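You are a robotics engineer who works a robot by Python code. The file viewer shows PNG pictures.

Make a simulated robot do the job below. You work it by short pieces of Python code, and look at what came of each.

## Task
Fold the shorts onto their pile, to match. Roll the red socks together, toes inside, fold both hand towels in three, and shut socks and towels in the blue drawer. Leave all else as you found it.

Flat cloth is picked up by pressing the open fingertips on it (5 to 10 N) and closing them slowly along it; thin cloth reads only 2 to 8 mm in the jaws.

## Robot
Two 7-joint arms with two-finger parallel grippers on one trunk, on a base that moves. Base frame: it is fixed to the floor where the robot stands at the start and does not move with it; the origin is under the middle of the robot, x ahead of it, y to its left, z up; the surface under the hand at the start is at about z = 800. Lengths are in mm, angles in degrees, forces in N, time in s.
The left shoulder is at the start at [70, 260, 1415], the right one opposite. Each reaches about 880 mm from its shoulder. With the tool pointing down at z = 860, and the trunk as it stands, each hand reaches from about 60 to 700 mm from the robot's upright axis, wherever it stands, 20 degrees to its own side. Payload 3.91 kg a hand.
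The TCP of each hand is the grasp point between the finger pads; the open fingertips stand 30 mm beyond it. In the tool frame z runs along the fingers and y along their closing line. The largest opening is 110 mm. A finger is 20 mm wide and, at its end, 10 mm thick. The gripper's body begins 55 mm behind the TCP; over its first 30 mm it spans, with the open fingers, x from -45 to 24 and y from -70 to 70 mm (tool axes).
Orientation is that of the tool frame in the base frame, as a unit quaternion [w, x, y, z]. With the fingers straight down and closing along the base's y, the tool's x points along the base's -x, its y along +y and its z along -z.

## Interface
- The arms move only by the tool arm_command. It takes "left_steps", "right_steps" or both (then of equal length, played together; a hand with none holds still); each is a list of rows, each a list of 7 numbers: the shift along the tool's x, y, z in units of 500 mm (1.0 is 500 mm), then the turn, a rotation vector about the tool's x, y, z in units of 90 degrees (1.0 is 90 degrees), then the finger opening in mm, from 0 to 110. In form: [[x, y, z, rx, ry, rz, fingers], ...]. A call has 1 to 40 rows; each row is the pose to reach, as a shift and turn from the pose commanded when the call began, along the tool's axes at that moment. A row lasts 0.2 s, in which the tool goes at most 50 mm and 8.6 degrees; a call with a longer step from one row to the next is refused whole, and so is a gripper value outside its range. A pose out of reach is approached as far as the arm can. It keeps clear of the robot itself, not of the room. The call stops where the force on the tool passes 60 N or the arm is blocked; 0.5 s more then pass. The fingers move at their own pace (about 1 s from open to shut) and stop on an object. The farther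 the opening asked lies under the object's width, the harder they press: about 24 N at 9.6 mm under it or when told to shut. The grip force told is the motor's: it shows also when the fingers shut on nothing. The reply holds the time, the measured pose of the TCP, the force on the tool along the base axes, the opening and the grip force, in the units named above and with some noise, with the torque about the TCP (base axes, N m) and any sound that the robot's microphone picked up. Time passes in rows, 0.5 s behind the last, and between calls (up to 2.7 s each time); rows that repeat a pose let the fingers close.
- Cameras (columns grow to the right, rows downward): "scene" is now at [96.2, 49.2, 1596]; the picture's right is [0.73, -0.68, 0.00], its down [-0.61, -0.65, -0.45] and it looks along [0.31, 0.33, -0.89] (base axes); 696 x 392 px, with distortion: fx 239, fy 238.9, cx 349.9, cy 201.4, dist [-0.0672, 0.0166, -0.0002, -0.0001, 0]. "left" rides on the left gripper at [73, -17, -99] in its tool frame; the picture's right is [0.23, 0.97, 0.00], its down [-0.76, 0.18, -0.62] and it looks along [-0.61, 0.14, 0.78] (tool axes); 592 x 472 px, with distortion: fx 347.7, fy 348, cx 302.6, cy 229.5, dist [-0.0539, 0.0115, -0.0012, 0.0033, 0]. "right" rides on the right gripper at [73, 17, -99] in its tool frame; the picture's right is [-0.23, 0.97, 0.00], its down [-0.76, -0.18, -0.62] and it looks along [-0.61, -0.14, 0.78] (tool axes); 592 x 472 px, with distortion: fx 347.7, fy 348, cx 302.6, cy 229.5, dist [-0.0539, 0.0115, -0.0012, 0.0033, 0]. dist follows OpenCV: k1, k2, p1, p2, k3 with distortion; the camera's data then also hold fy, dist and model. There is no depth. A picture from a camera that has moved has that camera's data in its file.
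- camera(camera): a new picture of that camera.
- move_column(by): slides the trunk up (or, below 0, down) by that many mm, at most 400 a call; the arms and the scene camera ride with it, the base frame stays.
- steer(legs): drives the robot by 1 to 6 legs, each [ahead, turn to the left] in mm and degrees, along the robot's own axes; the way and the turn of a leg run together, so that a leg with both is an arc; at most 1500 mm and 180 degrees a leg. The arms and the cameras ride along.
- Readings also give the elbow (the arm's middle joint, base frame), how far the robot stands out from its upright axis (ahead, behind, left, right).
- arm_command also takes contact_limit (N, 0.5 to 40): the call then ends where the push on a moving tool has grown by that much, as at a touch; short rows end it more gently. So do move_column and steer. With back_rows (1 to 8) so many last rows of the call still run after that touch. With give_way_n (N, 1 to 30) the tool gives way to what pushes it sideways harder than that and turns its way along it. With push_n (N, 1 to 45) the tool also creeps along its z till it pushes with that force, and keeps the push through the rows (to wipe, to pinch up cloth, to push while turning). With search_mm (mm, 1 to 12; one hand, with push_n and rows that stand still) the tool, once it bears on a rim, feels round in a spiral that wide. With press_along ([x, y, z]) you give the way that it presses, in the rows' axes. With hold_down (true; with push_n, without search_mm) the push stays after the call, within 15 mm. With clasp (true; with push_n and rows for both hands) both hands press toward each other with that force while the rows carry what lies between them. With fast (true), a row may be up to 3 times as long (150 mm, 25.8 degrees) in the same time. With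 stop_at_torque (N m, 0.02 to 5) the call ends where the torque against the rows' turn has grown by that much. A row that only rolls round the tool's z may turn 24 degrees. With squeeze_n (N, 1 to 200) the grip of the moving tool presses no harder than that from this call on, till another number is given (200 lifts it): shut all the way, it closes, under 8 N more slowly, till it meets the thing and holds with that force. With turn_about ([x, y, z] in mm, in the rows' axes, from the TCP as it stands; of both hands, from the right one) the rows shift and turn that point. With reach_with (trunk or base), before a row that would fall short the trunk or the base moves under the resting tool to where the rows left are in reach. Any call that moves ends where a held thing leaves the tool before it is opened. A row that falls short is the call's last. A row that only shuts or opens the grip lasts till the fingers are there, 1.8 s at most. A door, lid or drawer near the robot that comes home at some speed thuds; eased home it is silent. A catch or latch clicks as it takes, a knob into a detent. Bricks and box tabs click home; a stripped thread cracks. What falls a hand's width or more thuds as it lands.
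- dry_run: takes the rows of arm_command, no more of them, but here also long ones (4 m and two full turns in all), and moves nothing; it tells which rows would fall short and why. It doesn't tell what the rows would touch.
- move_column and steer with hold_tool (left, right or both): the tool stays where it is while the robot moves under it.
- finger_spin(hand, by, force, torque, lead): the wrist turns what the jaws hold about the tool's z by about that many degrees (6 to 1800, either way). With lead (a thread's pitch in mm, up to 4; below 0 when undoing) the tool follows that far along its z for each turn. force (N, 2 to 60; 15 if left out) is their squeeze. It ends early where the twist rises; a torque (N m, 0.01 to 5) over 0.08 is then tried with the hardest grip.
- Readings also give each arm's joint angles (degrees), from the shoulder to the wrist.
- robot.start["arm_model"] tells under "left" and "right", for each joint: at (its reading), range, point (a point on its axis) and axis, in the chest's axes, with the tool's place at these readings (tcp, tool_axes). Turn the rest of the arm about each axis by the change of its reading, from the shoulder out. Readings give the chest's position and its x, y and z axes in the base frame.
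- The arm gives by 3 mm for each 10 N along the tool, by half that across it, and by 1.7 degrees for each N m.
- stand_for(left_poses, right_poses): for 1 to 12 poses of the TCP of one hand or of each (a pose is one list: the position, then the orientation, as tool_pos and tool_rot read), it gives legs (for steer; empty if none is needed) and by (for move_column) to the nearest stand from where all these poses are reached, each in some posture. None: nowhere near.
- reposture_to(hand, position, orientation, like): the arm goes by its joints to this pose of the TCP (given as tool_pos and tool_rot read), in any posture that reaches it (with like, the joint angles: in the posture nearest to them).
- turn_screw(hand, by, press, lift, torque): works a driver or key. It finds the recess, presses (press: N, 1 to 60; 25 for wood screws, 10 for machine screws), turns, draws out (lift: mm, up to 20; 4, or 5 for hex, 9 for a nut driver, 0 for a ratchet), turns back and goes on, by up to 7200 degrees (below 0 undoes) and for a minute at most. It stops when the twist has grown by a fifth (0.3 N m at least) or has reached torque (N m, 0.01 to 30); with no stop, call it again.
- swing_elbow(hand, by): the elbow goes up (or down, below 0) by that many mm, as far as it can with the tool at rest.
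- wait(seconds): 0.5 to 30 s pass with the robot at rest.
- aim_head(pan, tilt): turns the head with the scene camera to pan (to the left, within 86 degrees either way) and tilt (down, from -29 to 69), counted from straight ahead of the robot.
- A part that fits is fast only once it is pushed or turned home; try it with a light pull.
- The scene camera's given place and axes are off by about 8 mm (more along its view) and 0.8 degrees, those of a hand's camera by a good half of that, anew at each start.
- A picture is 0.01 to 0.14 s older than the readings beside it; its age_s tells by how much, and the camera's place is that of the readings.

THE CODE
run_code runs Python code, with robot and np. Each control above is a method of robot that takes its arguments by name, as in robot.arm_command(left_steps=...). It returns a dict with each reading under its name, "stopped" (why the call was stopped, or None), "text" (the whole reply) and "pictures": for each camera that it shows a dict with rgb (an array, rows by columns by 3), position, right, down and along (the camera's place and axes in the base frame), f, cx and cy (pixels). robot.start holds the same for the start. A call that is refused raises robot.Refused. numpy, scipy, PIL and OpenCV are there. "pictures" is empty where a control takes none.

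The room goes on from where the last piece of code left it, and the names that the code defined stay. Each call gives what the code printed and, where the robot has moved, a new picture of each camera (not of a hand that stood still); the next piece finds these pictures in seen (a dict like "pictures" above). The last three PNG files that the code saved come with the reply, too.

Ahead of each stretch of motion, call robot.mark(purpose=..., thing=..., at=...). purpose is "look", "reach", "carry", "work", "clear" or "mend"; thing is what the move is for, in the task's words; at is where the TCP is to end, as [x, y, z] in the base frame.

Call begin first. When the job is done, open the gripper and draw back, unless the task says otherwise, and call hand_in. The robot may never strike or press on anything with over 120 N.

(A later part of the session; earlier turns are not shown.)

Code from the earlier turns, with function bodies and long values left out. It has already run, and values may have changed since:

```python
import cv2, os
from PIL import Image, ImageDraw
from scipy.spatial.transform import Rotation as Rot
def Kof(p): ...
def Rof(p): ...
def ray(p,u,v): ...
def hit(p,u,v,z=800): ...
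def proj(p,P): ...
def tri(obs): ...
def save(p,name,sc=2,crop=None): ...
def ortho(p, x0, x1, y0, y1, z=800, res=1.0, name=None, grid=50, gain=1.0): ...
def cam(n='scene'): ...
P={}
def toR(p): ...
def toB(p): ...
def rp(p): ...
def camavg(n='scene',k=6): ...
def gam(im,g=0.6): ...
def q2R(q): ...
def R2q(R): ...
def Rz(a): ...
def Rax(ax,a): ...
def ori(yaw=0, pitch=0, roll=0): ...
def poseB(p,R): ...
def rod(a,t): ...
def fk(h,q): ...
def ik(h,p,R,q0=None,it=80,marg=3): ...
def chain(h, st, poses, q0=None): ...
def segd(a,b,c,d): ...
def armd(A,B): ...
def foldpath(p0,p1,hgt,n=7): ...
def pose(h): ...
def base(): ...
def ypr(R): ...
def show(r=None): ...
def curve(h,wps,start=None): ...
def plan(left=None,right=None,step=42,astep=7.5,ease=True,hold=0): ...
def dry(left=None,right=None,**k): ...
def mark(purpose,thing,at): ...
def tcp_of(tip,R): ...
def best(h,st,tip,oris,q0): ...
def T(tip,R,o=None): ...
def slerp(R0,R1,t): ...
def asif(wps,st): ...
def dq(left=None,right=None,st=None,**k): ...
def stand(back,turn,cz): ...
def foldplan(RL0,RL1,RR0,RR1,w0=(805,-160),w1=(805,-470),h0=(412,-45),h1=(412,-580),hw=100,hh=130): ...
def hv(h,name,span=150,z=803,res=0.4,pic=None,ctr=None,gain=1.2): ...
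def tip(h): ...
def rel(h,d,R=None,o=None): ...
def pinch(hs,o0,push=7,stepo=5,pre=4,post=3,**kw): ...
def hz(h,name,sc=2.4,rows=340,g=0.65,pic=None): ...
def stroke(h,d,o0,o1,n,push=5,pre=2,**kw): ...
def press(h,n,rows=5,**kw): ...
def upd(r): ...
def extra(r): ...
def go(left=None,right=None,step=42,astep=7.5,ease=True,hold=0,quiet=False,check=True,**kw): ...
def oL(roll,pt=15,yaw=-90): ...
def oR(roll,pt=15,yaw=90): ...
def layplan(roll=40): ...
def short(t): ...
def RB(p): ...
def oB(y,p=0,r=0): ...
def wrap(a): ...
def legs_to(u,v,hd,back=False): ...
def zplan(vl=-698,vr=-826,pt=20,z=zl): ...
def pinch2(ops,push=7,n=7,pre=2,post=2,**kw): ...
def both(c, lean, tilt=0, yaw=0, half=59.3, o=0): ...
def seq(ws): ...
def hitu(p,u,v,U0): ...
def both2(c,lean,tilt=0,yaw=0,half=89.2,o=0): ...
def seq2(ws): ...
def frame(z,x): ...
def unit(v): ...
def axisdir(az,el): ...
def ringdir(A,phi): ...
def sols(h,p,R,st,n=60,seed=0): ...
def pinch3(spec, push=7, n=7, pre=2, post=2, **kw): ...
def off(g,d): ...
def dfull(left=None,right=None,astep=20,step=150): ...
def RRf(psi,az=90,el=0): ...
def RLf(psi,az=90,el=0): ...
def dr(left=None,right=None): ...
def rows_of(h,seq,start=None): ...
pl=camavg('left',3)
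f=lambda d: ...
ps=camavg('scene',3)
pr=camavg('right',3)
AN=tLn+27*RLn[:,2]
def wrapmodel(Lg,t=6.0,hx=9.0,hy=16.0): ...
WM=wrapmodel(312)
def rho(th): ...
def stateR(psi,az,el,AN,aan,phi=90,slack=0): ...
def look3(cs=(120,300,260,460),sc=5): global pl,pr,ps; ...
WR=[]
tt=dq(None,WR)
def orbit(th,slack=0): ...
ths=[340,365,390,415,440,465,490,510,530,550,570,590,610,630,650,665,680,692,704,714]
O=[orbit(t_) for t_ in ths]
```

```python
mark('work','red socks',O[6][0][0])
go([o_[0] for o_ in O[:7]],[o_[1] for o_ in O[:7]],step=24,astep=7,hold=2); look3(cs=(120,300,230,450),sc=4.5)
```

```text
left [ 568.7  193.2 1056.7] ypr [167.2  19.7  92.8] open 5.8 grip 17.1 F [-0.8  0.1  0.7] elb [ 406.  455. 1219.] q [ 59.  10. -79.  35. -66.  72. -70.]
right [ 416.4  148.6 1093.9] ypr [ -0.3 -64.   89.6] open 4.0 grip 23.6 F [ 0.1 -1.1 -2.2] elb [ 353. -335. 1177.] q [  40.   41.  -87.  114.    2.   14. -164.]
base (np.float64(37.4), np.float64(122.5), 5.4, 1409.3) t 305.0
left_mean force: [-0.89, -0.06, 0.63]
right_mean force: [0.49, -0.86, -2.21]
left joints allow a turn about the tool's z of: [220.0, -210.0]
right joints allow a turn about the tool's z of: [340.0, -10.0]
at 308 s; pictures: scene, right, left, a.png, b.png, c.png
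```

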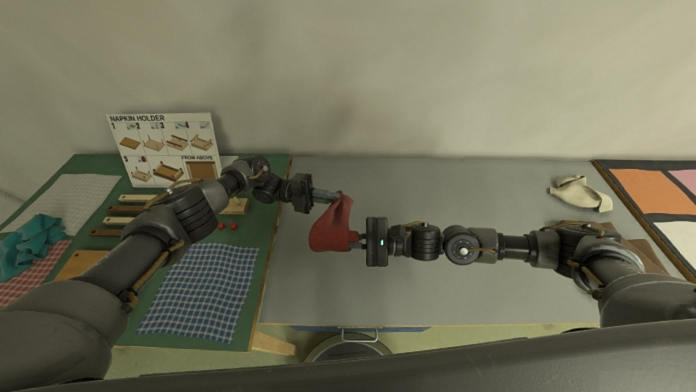

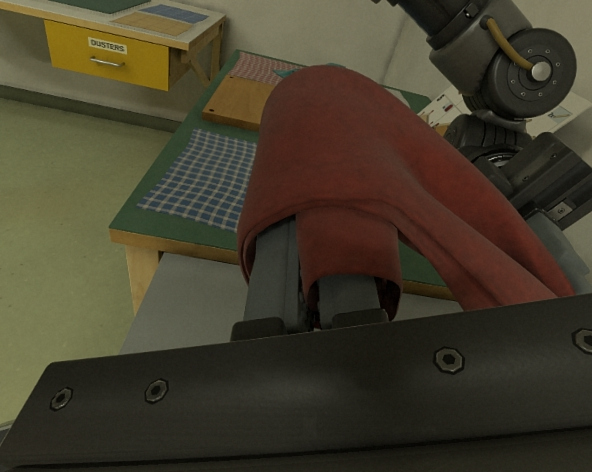

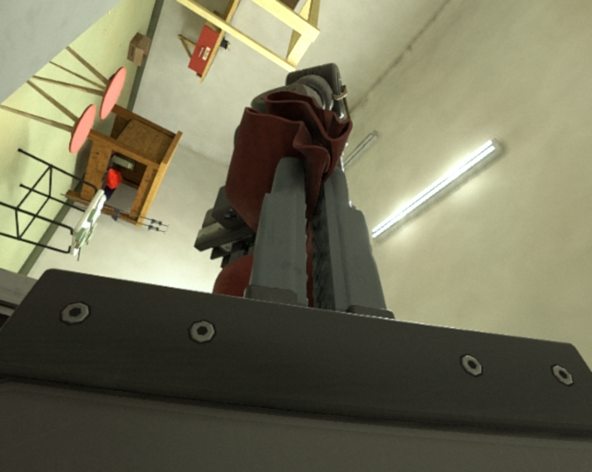

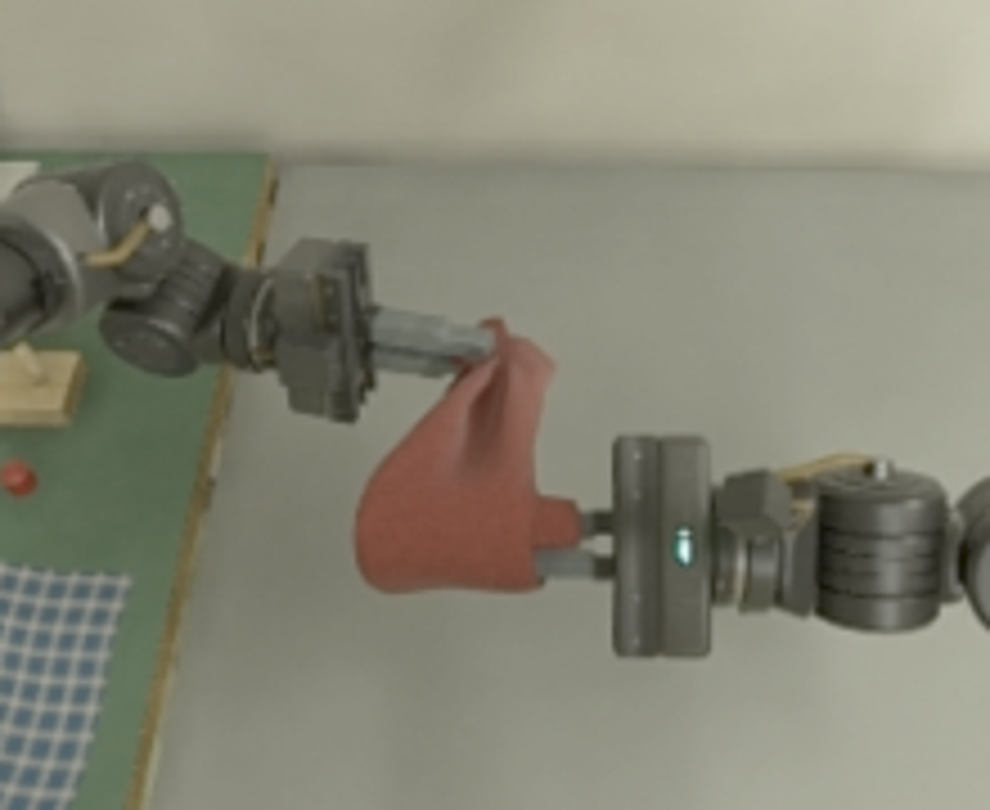

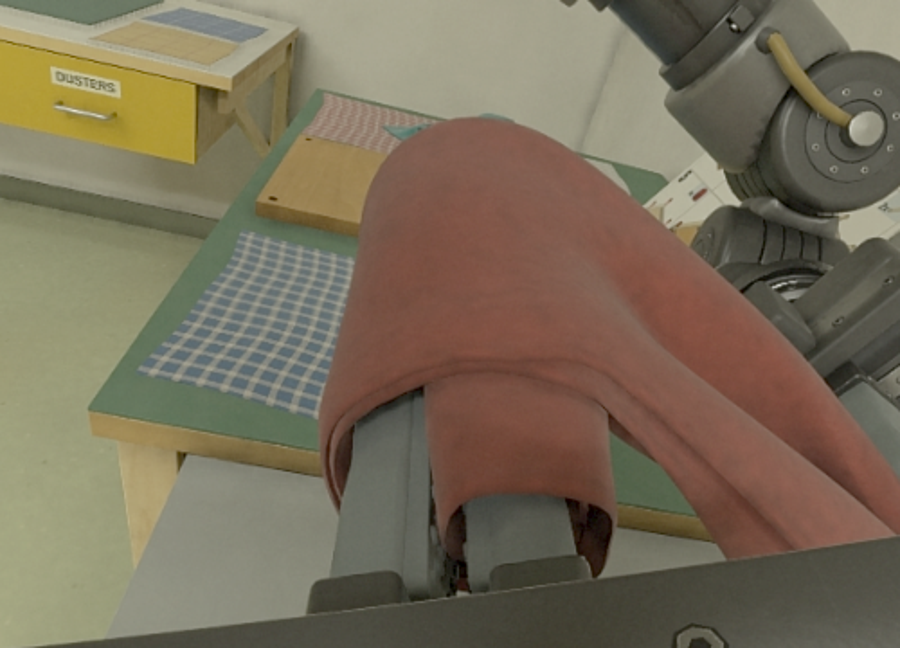

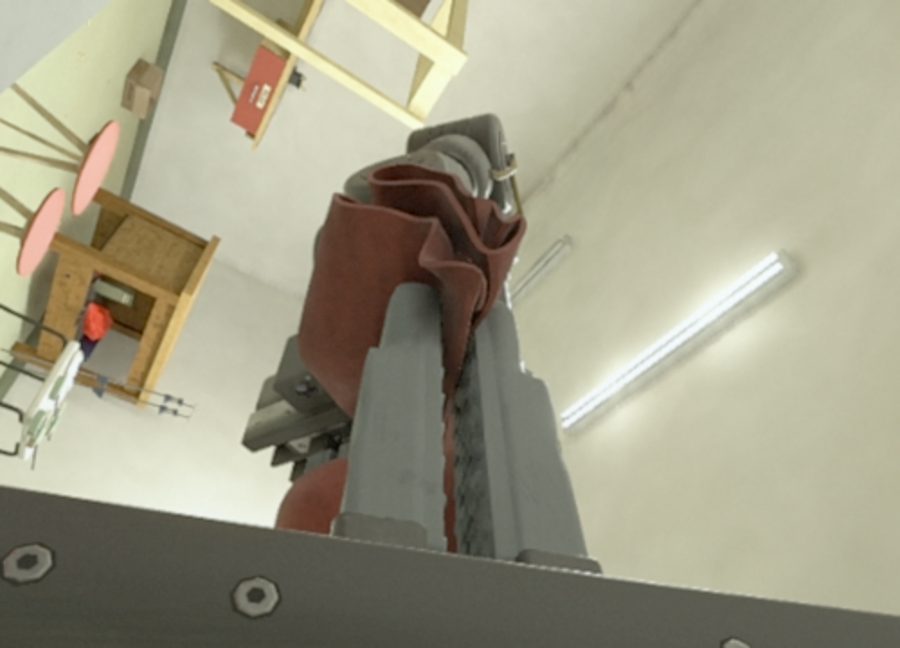

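```python
pl8=camavg('left',8); P['l18']=pl8; P['r18']=camavg('right',6)
def orbit2(th,slack=0,da=0):
    l,r_,i=orbit(th,slack); return (l[0]+[0,da,0],l[1],0),r_,i
O=[orbit2(t_,0,np.interp(t_,[490,570],[0,11])) for t_ in (510,530,550,570,590,610,630,650,665)]
tt=dq([o_[0] for o_ in O],[o_[1] for o_ in O]); print(tt)
if tt.startswith('OK'):
    mark('work','red socks',O[-1][0][0])
    go([o_[0] for o_ in O],[o_[1] for o_ in O],step=24,astep=7,hold=2); look3(cs=(150,330,230,450),sc=4.5)
    save(np.ascontiguousarray(np.rot90(gam(pl8['rgb'],0.8)[0:100,160:260],1)),'c.png',9)
```

```text
OK /22
left [ 390.4  195.3 1102.3] ypr [ 12.   6. -89.] open 5.8 grip 17.3 F [ 1.7 -0.1 -1.4] elb [ 110.  493. 1046.] q [  1.  16. -10. 117. -68.   6. 113.]
right [ 464.   140.6 1097.6] ypr [ -0.  -59.8  89.8] open 4.0 grip 23.5 F [-2.4 -0.7  0.3] elb [ 369. -331. 1190.] q [  44.   41.  -86.  107.    0.   19. -163.]
base (np.float64(37.4), np.float64(122.5), 5.4, 1409.5) t 322.1
left_mean force: [1.77, 0.62, -1.51]
right_mean force: [-1.98, -1.75, 0.32]
left joints allow a turn about the tool's z of: [290.0, -60.0]
right joints allow a turn about the tool's z of: [350.0, -10.0]
at 325 s; pictures: scene, right, left, a.png, b.png, c.png
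```

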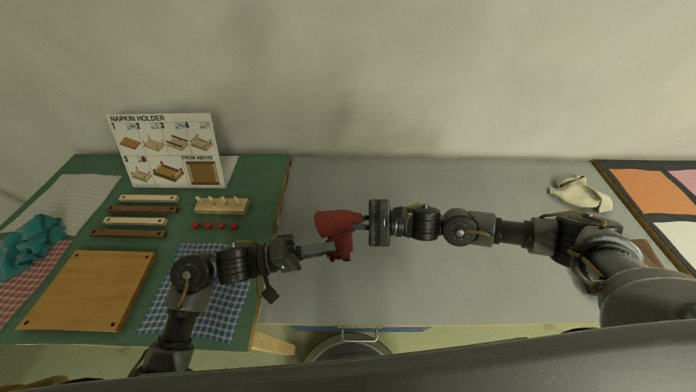

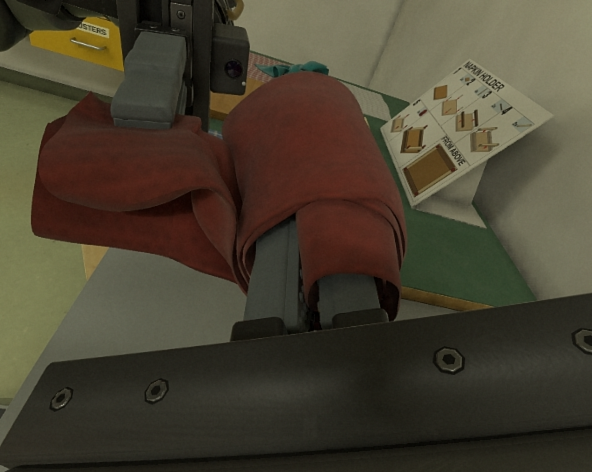

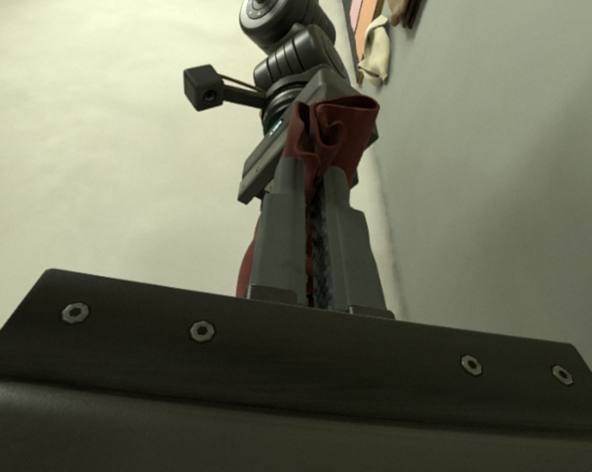

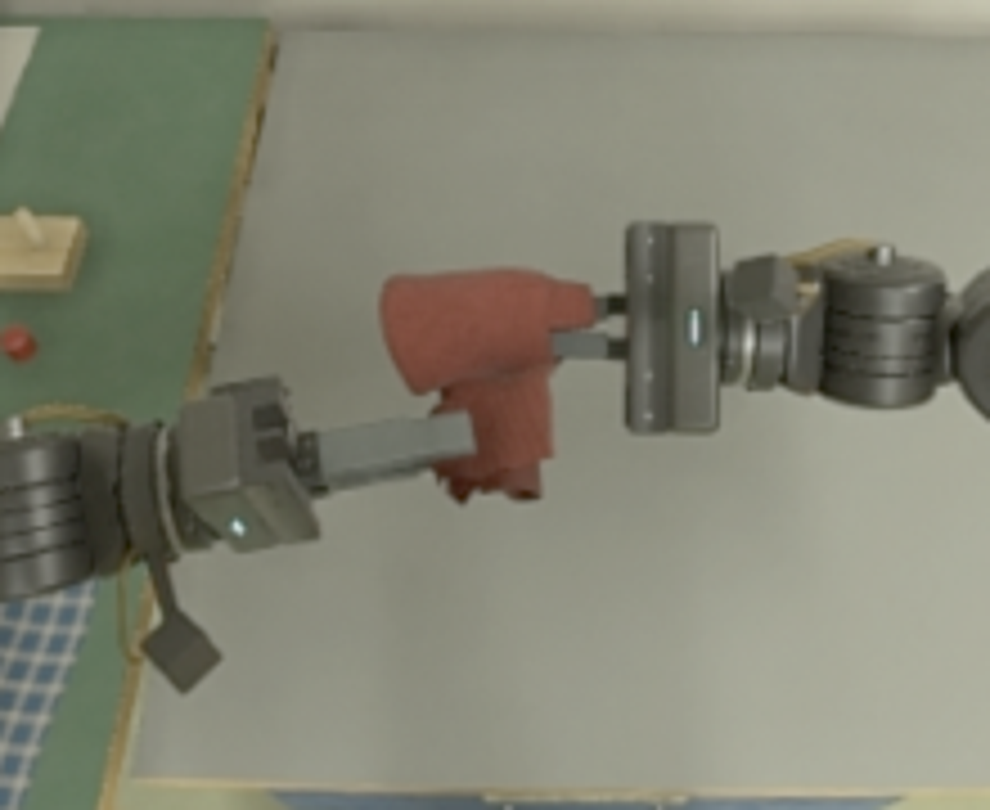

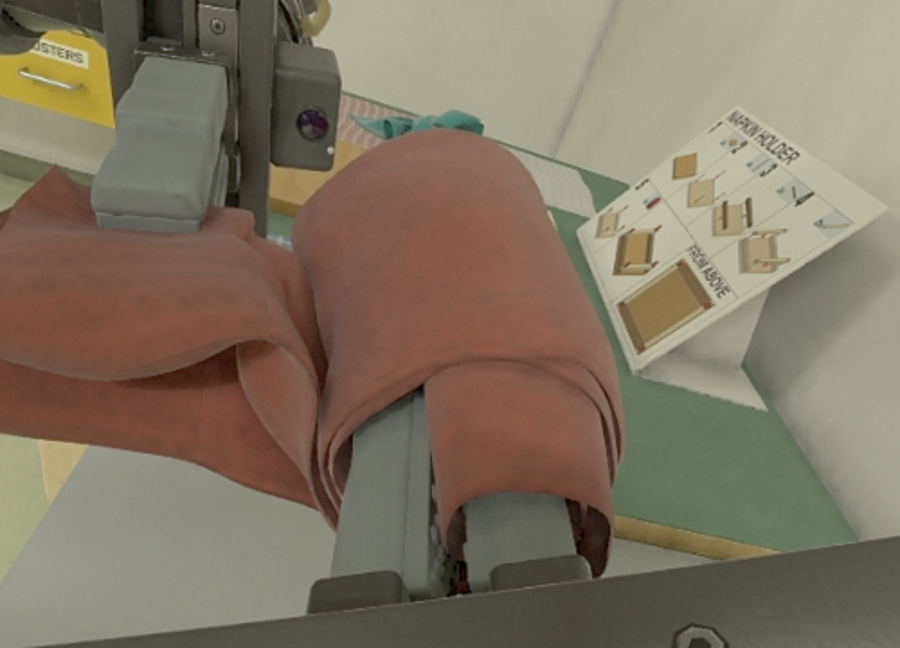

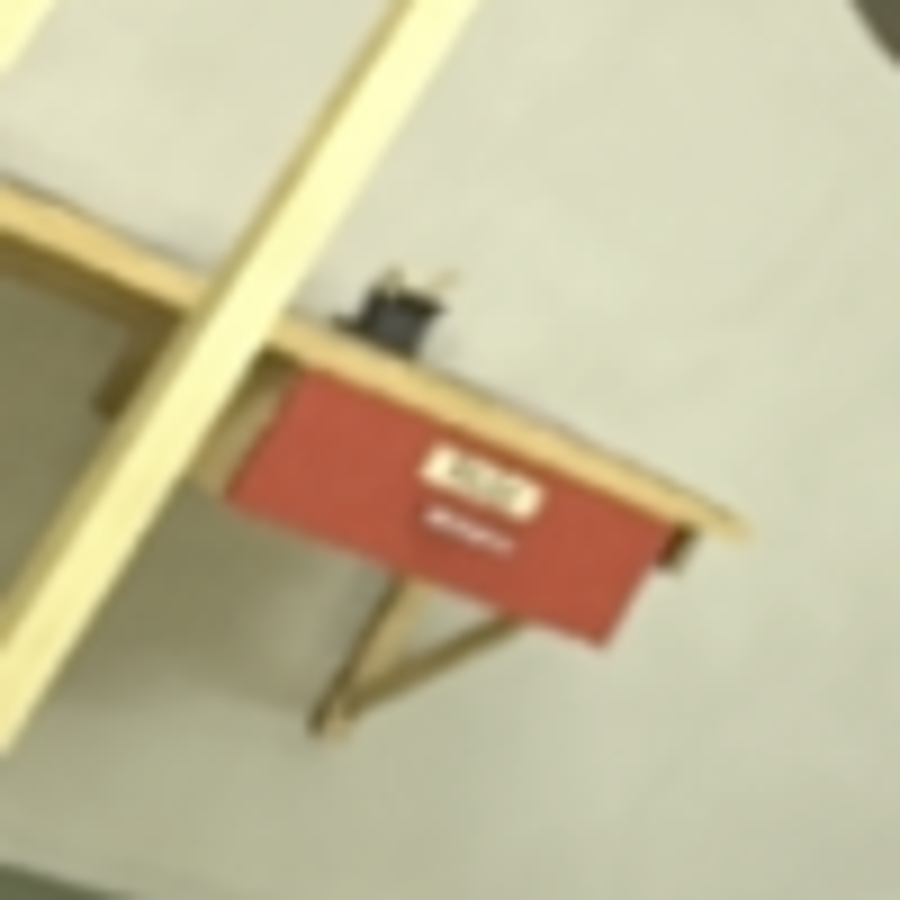

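```python
O=[orbit2(t_,sl,12) for t_,sl in ((680,1),(692,1),(704,0),(714,-2),(722,-5))]
for o_ in O: print(o_[2],o_[0][0].round())
tt=dq([o_[0] for o_ in O],[o_[1] for o_ in O]); print(tt)
if tt.startswith('OK'):
    mark('work','red socks',O[-1][0][0])
    go([o_[0] for o_ in O],[o_[1] for o_ in O],step=14,astep=6,hold=2); look3(cs=(150,300,250,430),sc=5.5)
```

```text
(480, -200, -229, -182, 61) [ 402.  196. 1116.]
(480, -212, -244, -189, 54) [ 414.  196. 1121.]
(480, -224, -266, -198, 46) [ 426.  196. 1123.]
(480, -234, -286, -207, 38) [ 435.  196. 1122.]
(480, -242, -306, -216, 31) [ 443.  196. 1119.]
OK /7
left [ 440.4  196.3 1119.3] ypr [ 12.4 -34.9 -76.8] open 6.3 grip 18.7 F [-7.7  0.2 -1.5] elb [ 213.  530. 1081.] q [ 19.  22. -20. 112. -72.   5. 164.]
right [ 466.5  138.8 1082.4] ypr [ -0.8 -59.9  89.8] open 4.0 grip 23.9 F [ 6.8 -1.2  0. ] elb [ 366. -328. 1183.] q [  43.   40.  -86.  105.    1.   21. -164.]
base (np.float64(37.4), np.float64(122.5), 5.4, 1408.7) t 327.0
left_mean force: [-7.1, -2.84, -1.19]
right_mean force: [6.76, 1.6, -0.42]
left joints allow a turn about the tool's z of: [340.0, -10.0]
right joints allow a turn about the tool's z of: [350.0, -10.0]
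at 328 s; pictures: scene, right, left, a.png, b.png, c.png
```

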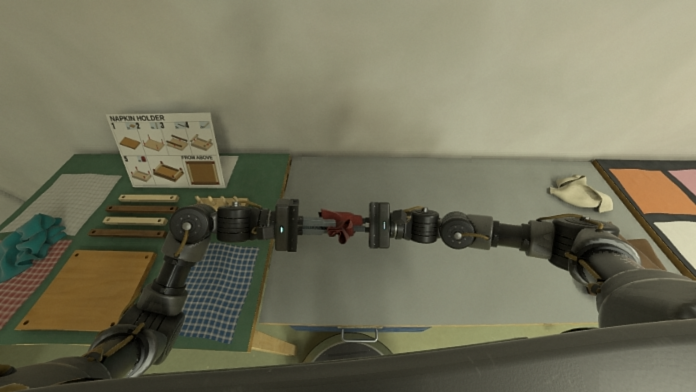

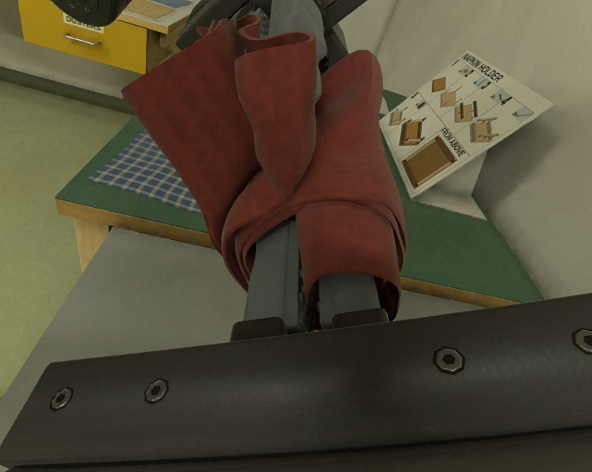

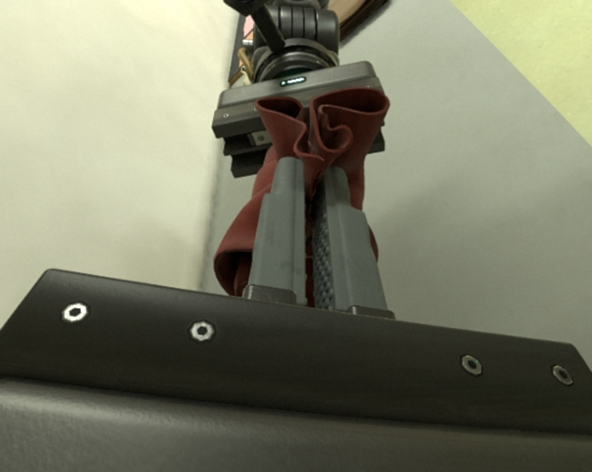

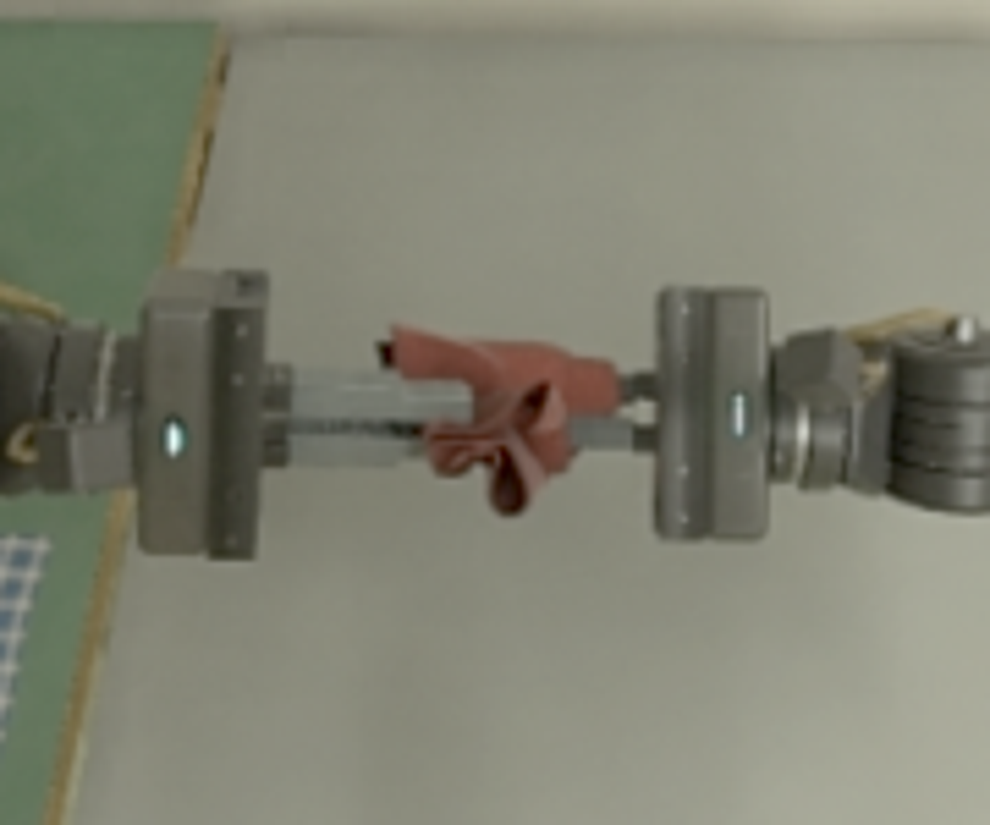

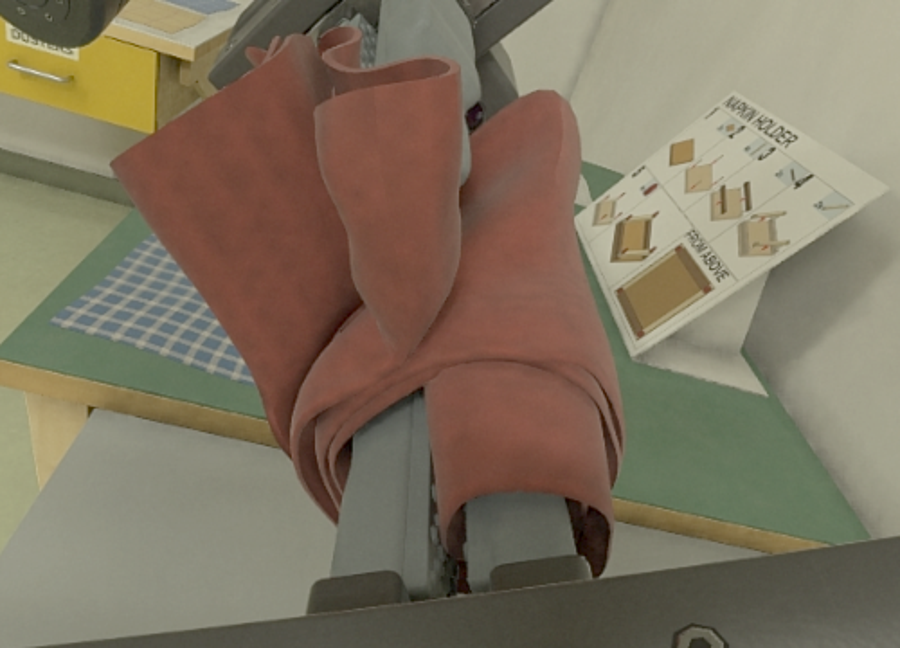

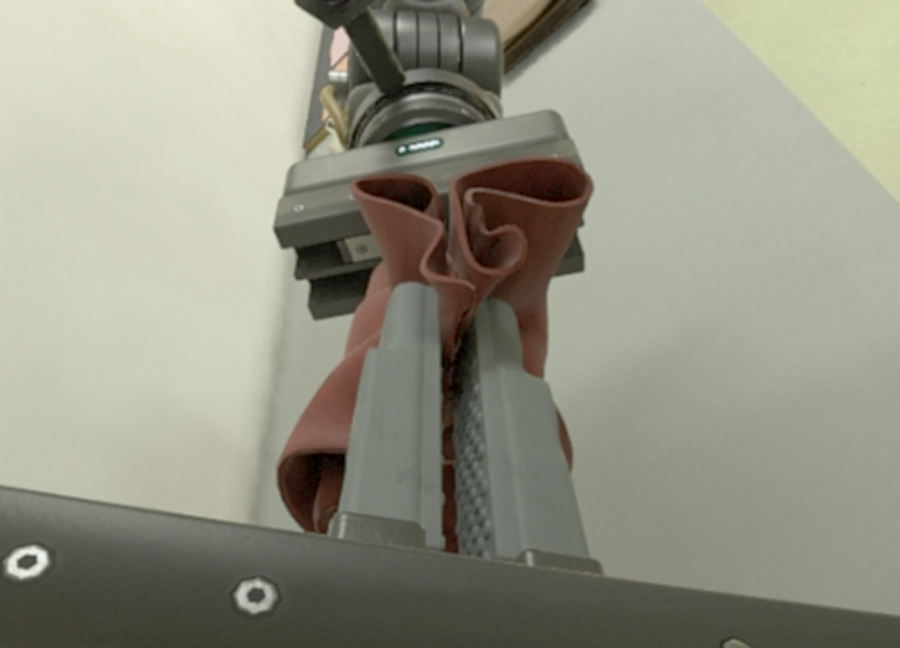

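```python
pL,RLc=pose('left'); M=pose('right')[0].copy(); A=axisdir(90,0); out=ringdir(A,128)
L=[(pL+[-5,0,0],RLc,8),(pL+[-4,3,0]+6*out,RLc,24),(pL+[0,16,0]+14*out,RLc,40),(pL+[0,50,0]+12*out,slerp(RLc,RLf(-180),0.3),52),(M+[0,128,0]+18*out,RLf(-180),70)]
tt=dq(L); print(tt)
if tt.startswith('OK'):
    mark('clear','red socks',L[-1][0])
    go(L[:3],step=7,ease=False,quiet=True); go(L[3:],step=22,astep=7); look3(cs=(150,300,250,430),sc=5.5)
```

```text
OK /7
left [ 455.5  266.7 1096.9] ypr [  0.3   0.3 -90.3] open 70.9 grip 0.1 F [-0.3 -0.1  0.7] elb [ 212.  578. 1107.] q [ 21.  30. -24.  95. -69.  30. 113.]
right [ 462.7  139.8 1082. ] ypr [ -0.1 -60.   89.8] open 4.0 grip 24.1 F [-0.8 -1.2 -1.6] elb [ 366. -328. 1184.] q [  43.   40.  -86.  105.    1.   21. -165.]
base (np.float64(37.4), np.float64(122.5), 5.4, 1410.2) t 331.1
left joints allow a turn about the tool's z of: [310.0, -60.0]
at 334 s; pictures: scene, right, left, a.png, b.png, c.png
```

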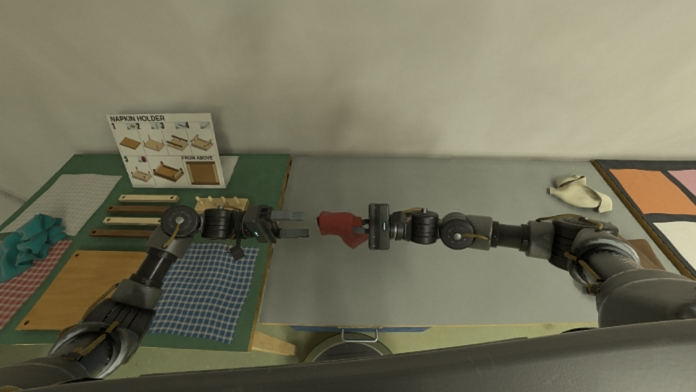

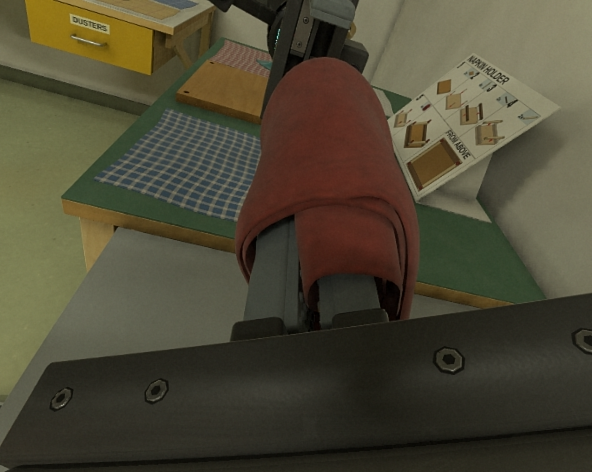

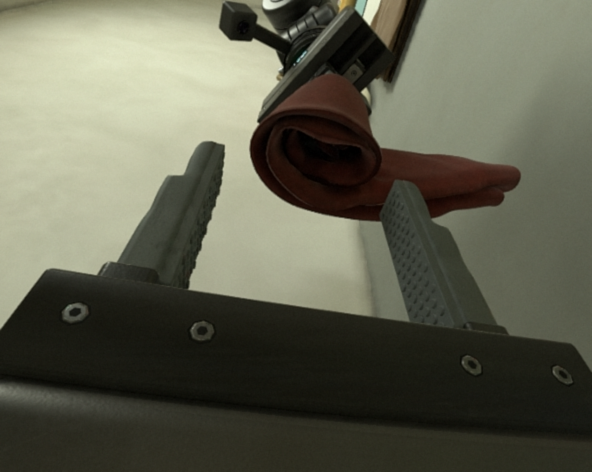

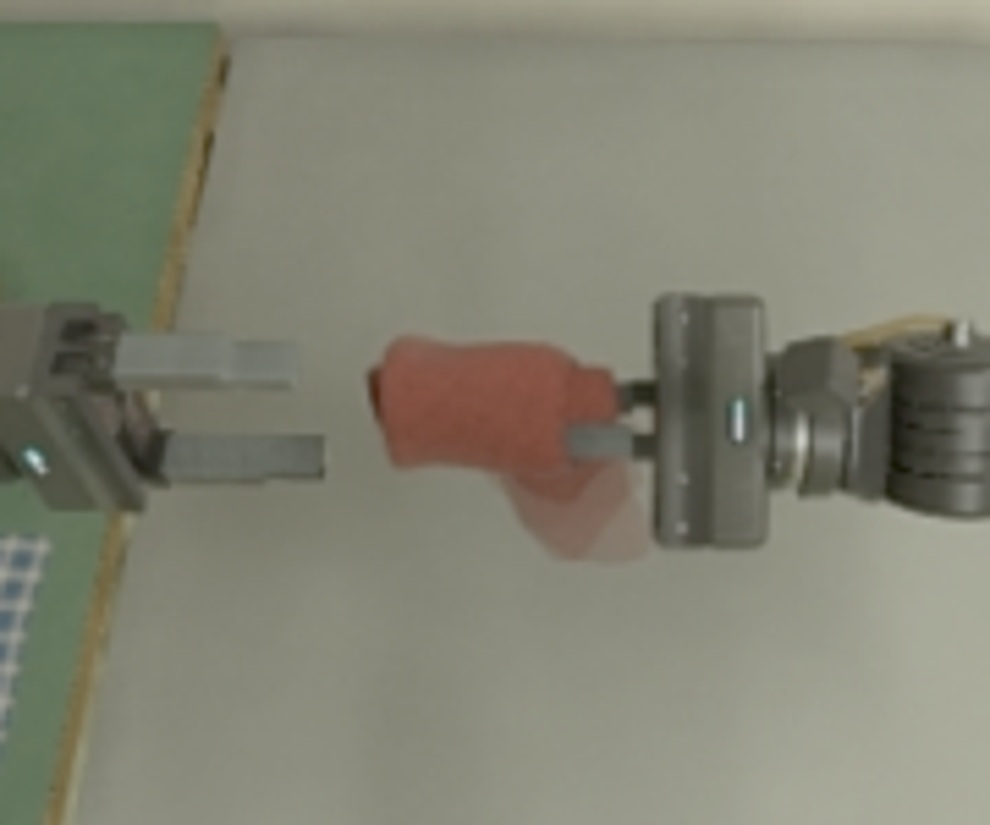

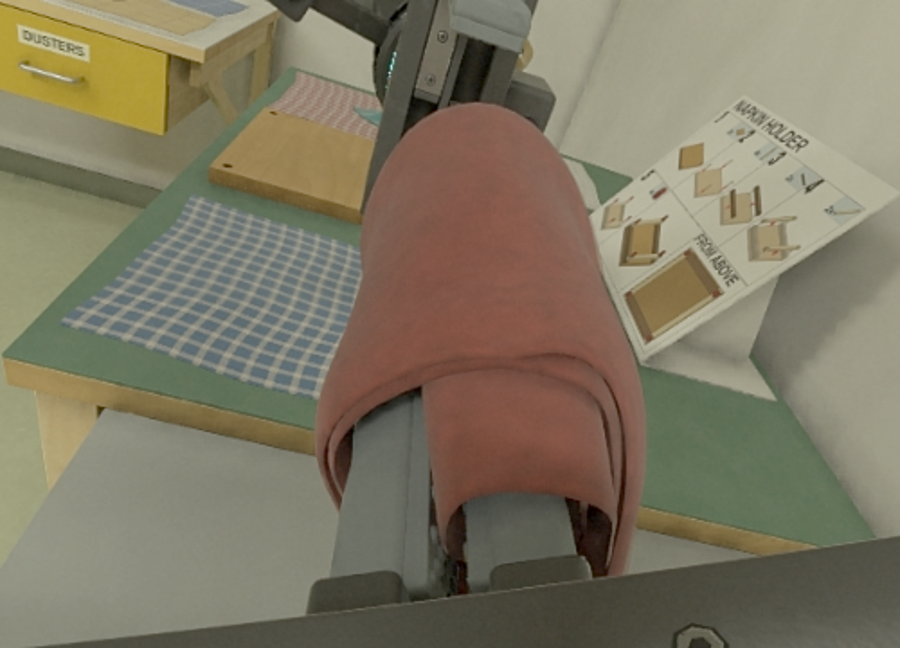

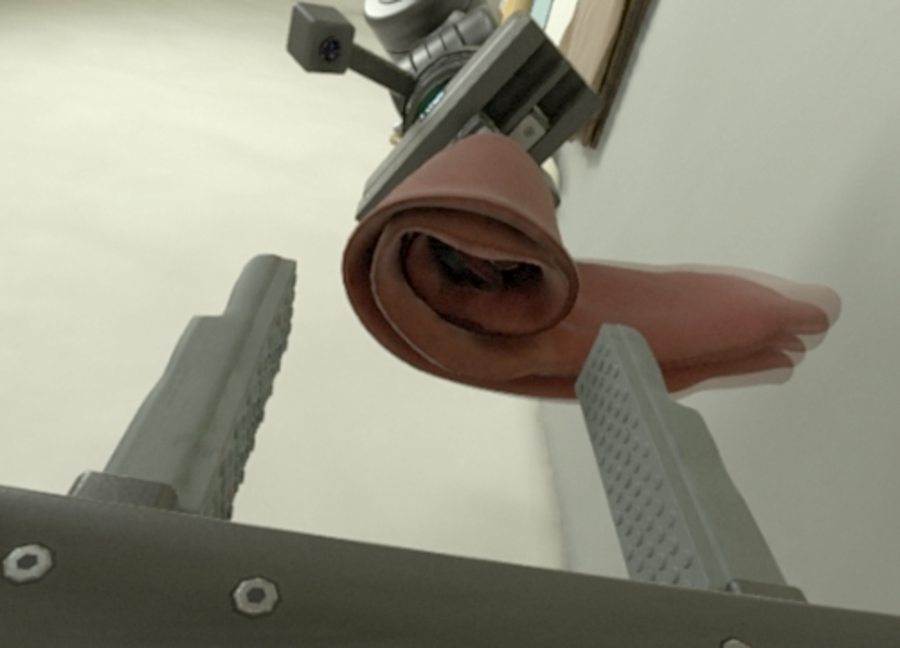

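```python
ps=camavg('scene',4); pl=camavg('left',2); P['l19']=pl; P['s19']=ps
save(gam(ps['rgb'],0.6)[195:265,300:400],'a.png',10)
I=Image.fromarray(gam(pl['rgb'],0.5)[40:260,220:560]).resize((1020,660),Image.BICUBIC); I.save('c.png')
s=rp(ps); l_=rp(pl)
I=Image.open('a.png'); D=ImageDraw.Draw(I)
for a in(-50,-25,0,25,50,75):
    for dz in(0,-50,-100,-150):
        uv=proj(s,(M+[25,a,dz])[None])[0]+[1,3]; x,y=(uv[0]+.5-300)*10,(uv[1]+.5-195)*10; D.ellipse([x-2,y-2,x+2,y+2],fill='cyan'); D.text((x+3,y),'%d,%d'%(a,dz),fill='yellow')
I.save('a.png')
I=Image.open('c.png'); D=ImageDraw.Draw(I)
for a in(-25,25,75):
    for dz in(0,-50,-100,-150):
        uv=proj(l_,(M+[25,a,dz])[None])[0]; x,y=(uv[0]+.5-220)*3,(uv[1]+.5-40)*3; D.ellipse([x-2,y-2,x+2,y+2],fill='cyan'); D.text((x+3,y),'%d,%d'%(a,dz),fill='yellow')
for a in (75,):
    for ph in range(0,360,30):
        uv=proj(l_,(M+[0,a,0]+25*ringdir(A,ph))[None])[0]; x,y=(uv[0]+.5-220)*3,(uv[1]+.5-40)*3; D.ellipse([x-2,y-2,x+2,y+2],fill='lime'); D.text((x+3,y),'%d'%ph,fill='lime')
I.save('c.png')
```

```text
at 336 s; pictures: a.png, c.png
```

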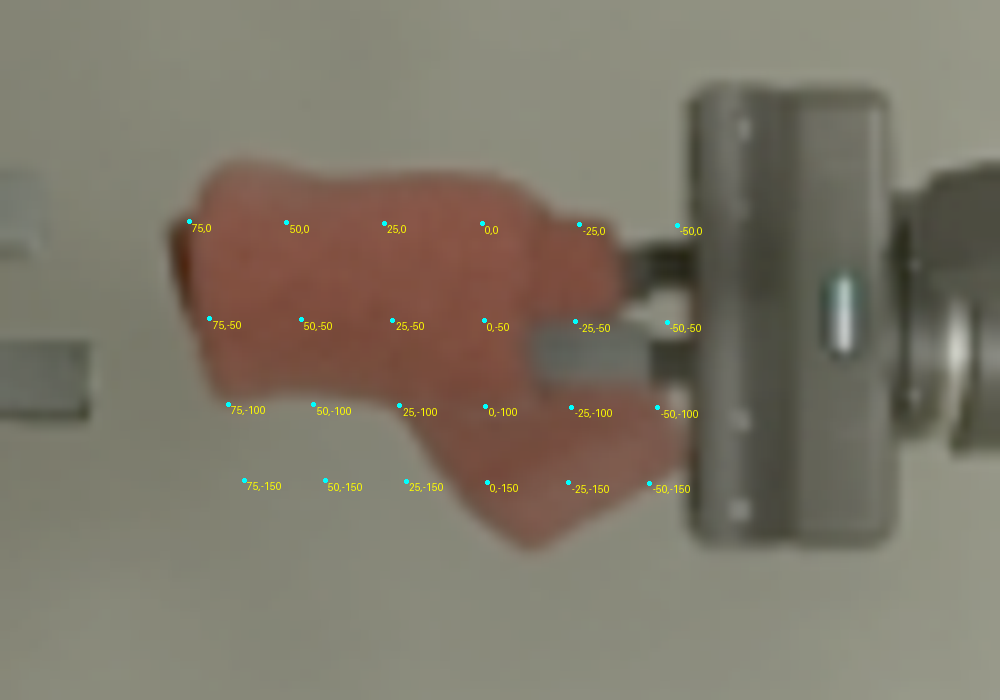

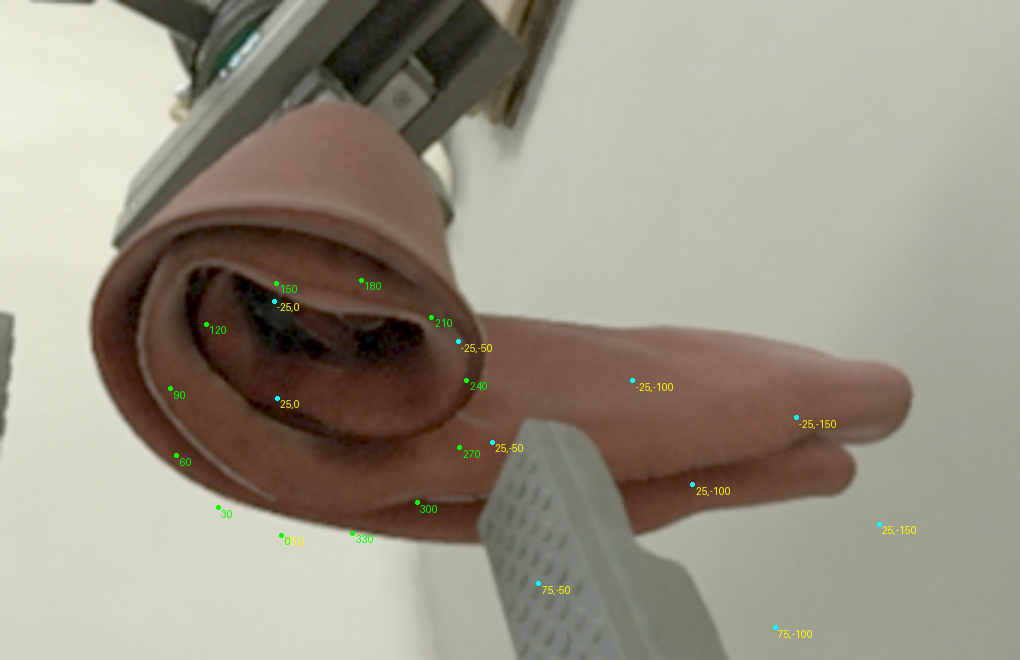

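```python
ims=[]; 
for k in range(3):
    a=cam('scene'); b_=cam('left')
    ims.append(np.hstack([cv2.resize(gam(a['rgb'],0.6)[205:265,315:385],(350,300),interpolation=cv2.INTER_CUBIC),cv2.resize(gam(b_['rgb'],0.5)[110:260,340:560],(440,300),interpolation=cv2.INTER_CUBIC)]))
Image.fromarray(np.vstack(ims)).save('a.png')
s=rp(a); l_=rp(b_)
for o1,o2 in(((353-1,250-3),(523,170)),((353-1,250-3),(505,195))):
    X,e=tri([(s,*o1),(l_,*o2)]); print(X-M,e)
```

```text
[   7.4  -14.8 -167.7] [1.2446468929455152, 1.2446468929453443]
[  20.6  -13.9 -170.1] [9.940342749435096, 9.940342749435198]
at 336 s; pictures: a.png
```

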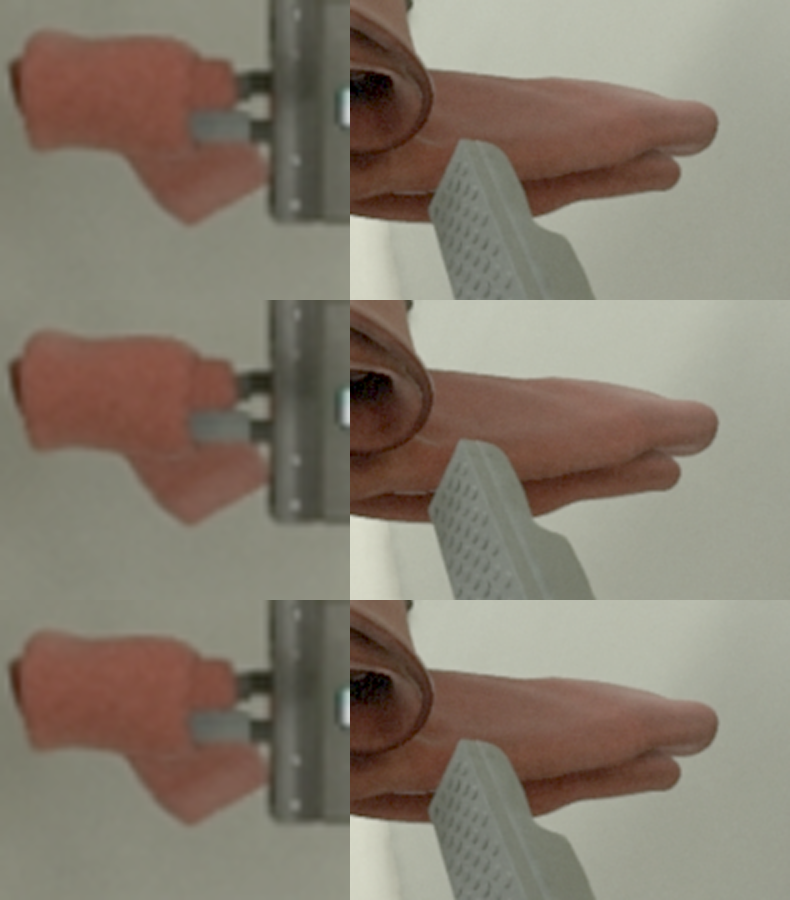

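```python
RRc=pose('right')[1]; M1=np.array([462,140,1170.])
def RLe(psi,el): 
    A_=axisdir(90,-el); return frame(-A_,ringdir(A_,psi))
RG=RLe(90,20); G=M1+[14,-3,-121]
print(RG)
L=[([460,265,1090],RLe(-110,4),70),([468,250,1068],RLe(-30,10),66),([474,228,1040],RLe(45,16),62),(G-62*RG[:,2],RG,60)]
Rr=[(M+(M1-M)*f,RRc,0) for f in(0.35,0.75,0.97,1)]
tt=dq(L+[(G,RG,60)],Rr+[Rr[-1]]); print(tt)
if tt.startswith('OK'):
    mark('mend','red socks',G)
    go(L,Rr,astep=8.2); look3(cs=(150,300,250,430),sc=5.5)
```

```text
[[ 0.  -1.  -0. ]
 [ 0.3  0.  -0.9]
 [ 0.9  0.   0.3]]
OK /39
left [ 475.7  194.7 1027. ] ypr [-90.5 -70.4 179.5] open 61.9 grip 0.1 F [0.2 0.5 0.4] elb [ 279.  551. 1128.] q [  36.   27.  -80.   72.    1.   63. -137.]
right [ 461.7  139.6 1170.1] ypr [ -0.1 -60.   89.8] open 4.0 grip 24.0 F [-0.7 -1.  -1.7] elb [ 382. -347. 1222.] q [  50.   44.  -84.  118.   -2.   12. -157.]
base (np.float64(37.5), np.float64(122.5), 5.4, 1409.8) t 343.5
left joints allow a turn about the tool's z of: [90.0, -360.0]
right joints allow a turn about the tool's z of: [330.0, -10.0]
at 344 s; pictures: scene, right, left, a.png, b.png, c.png
```

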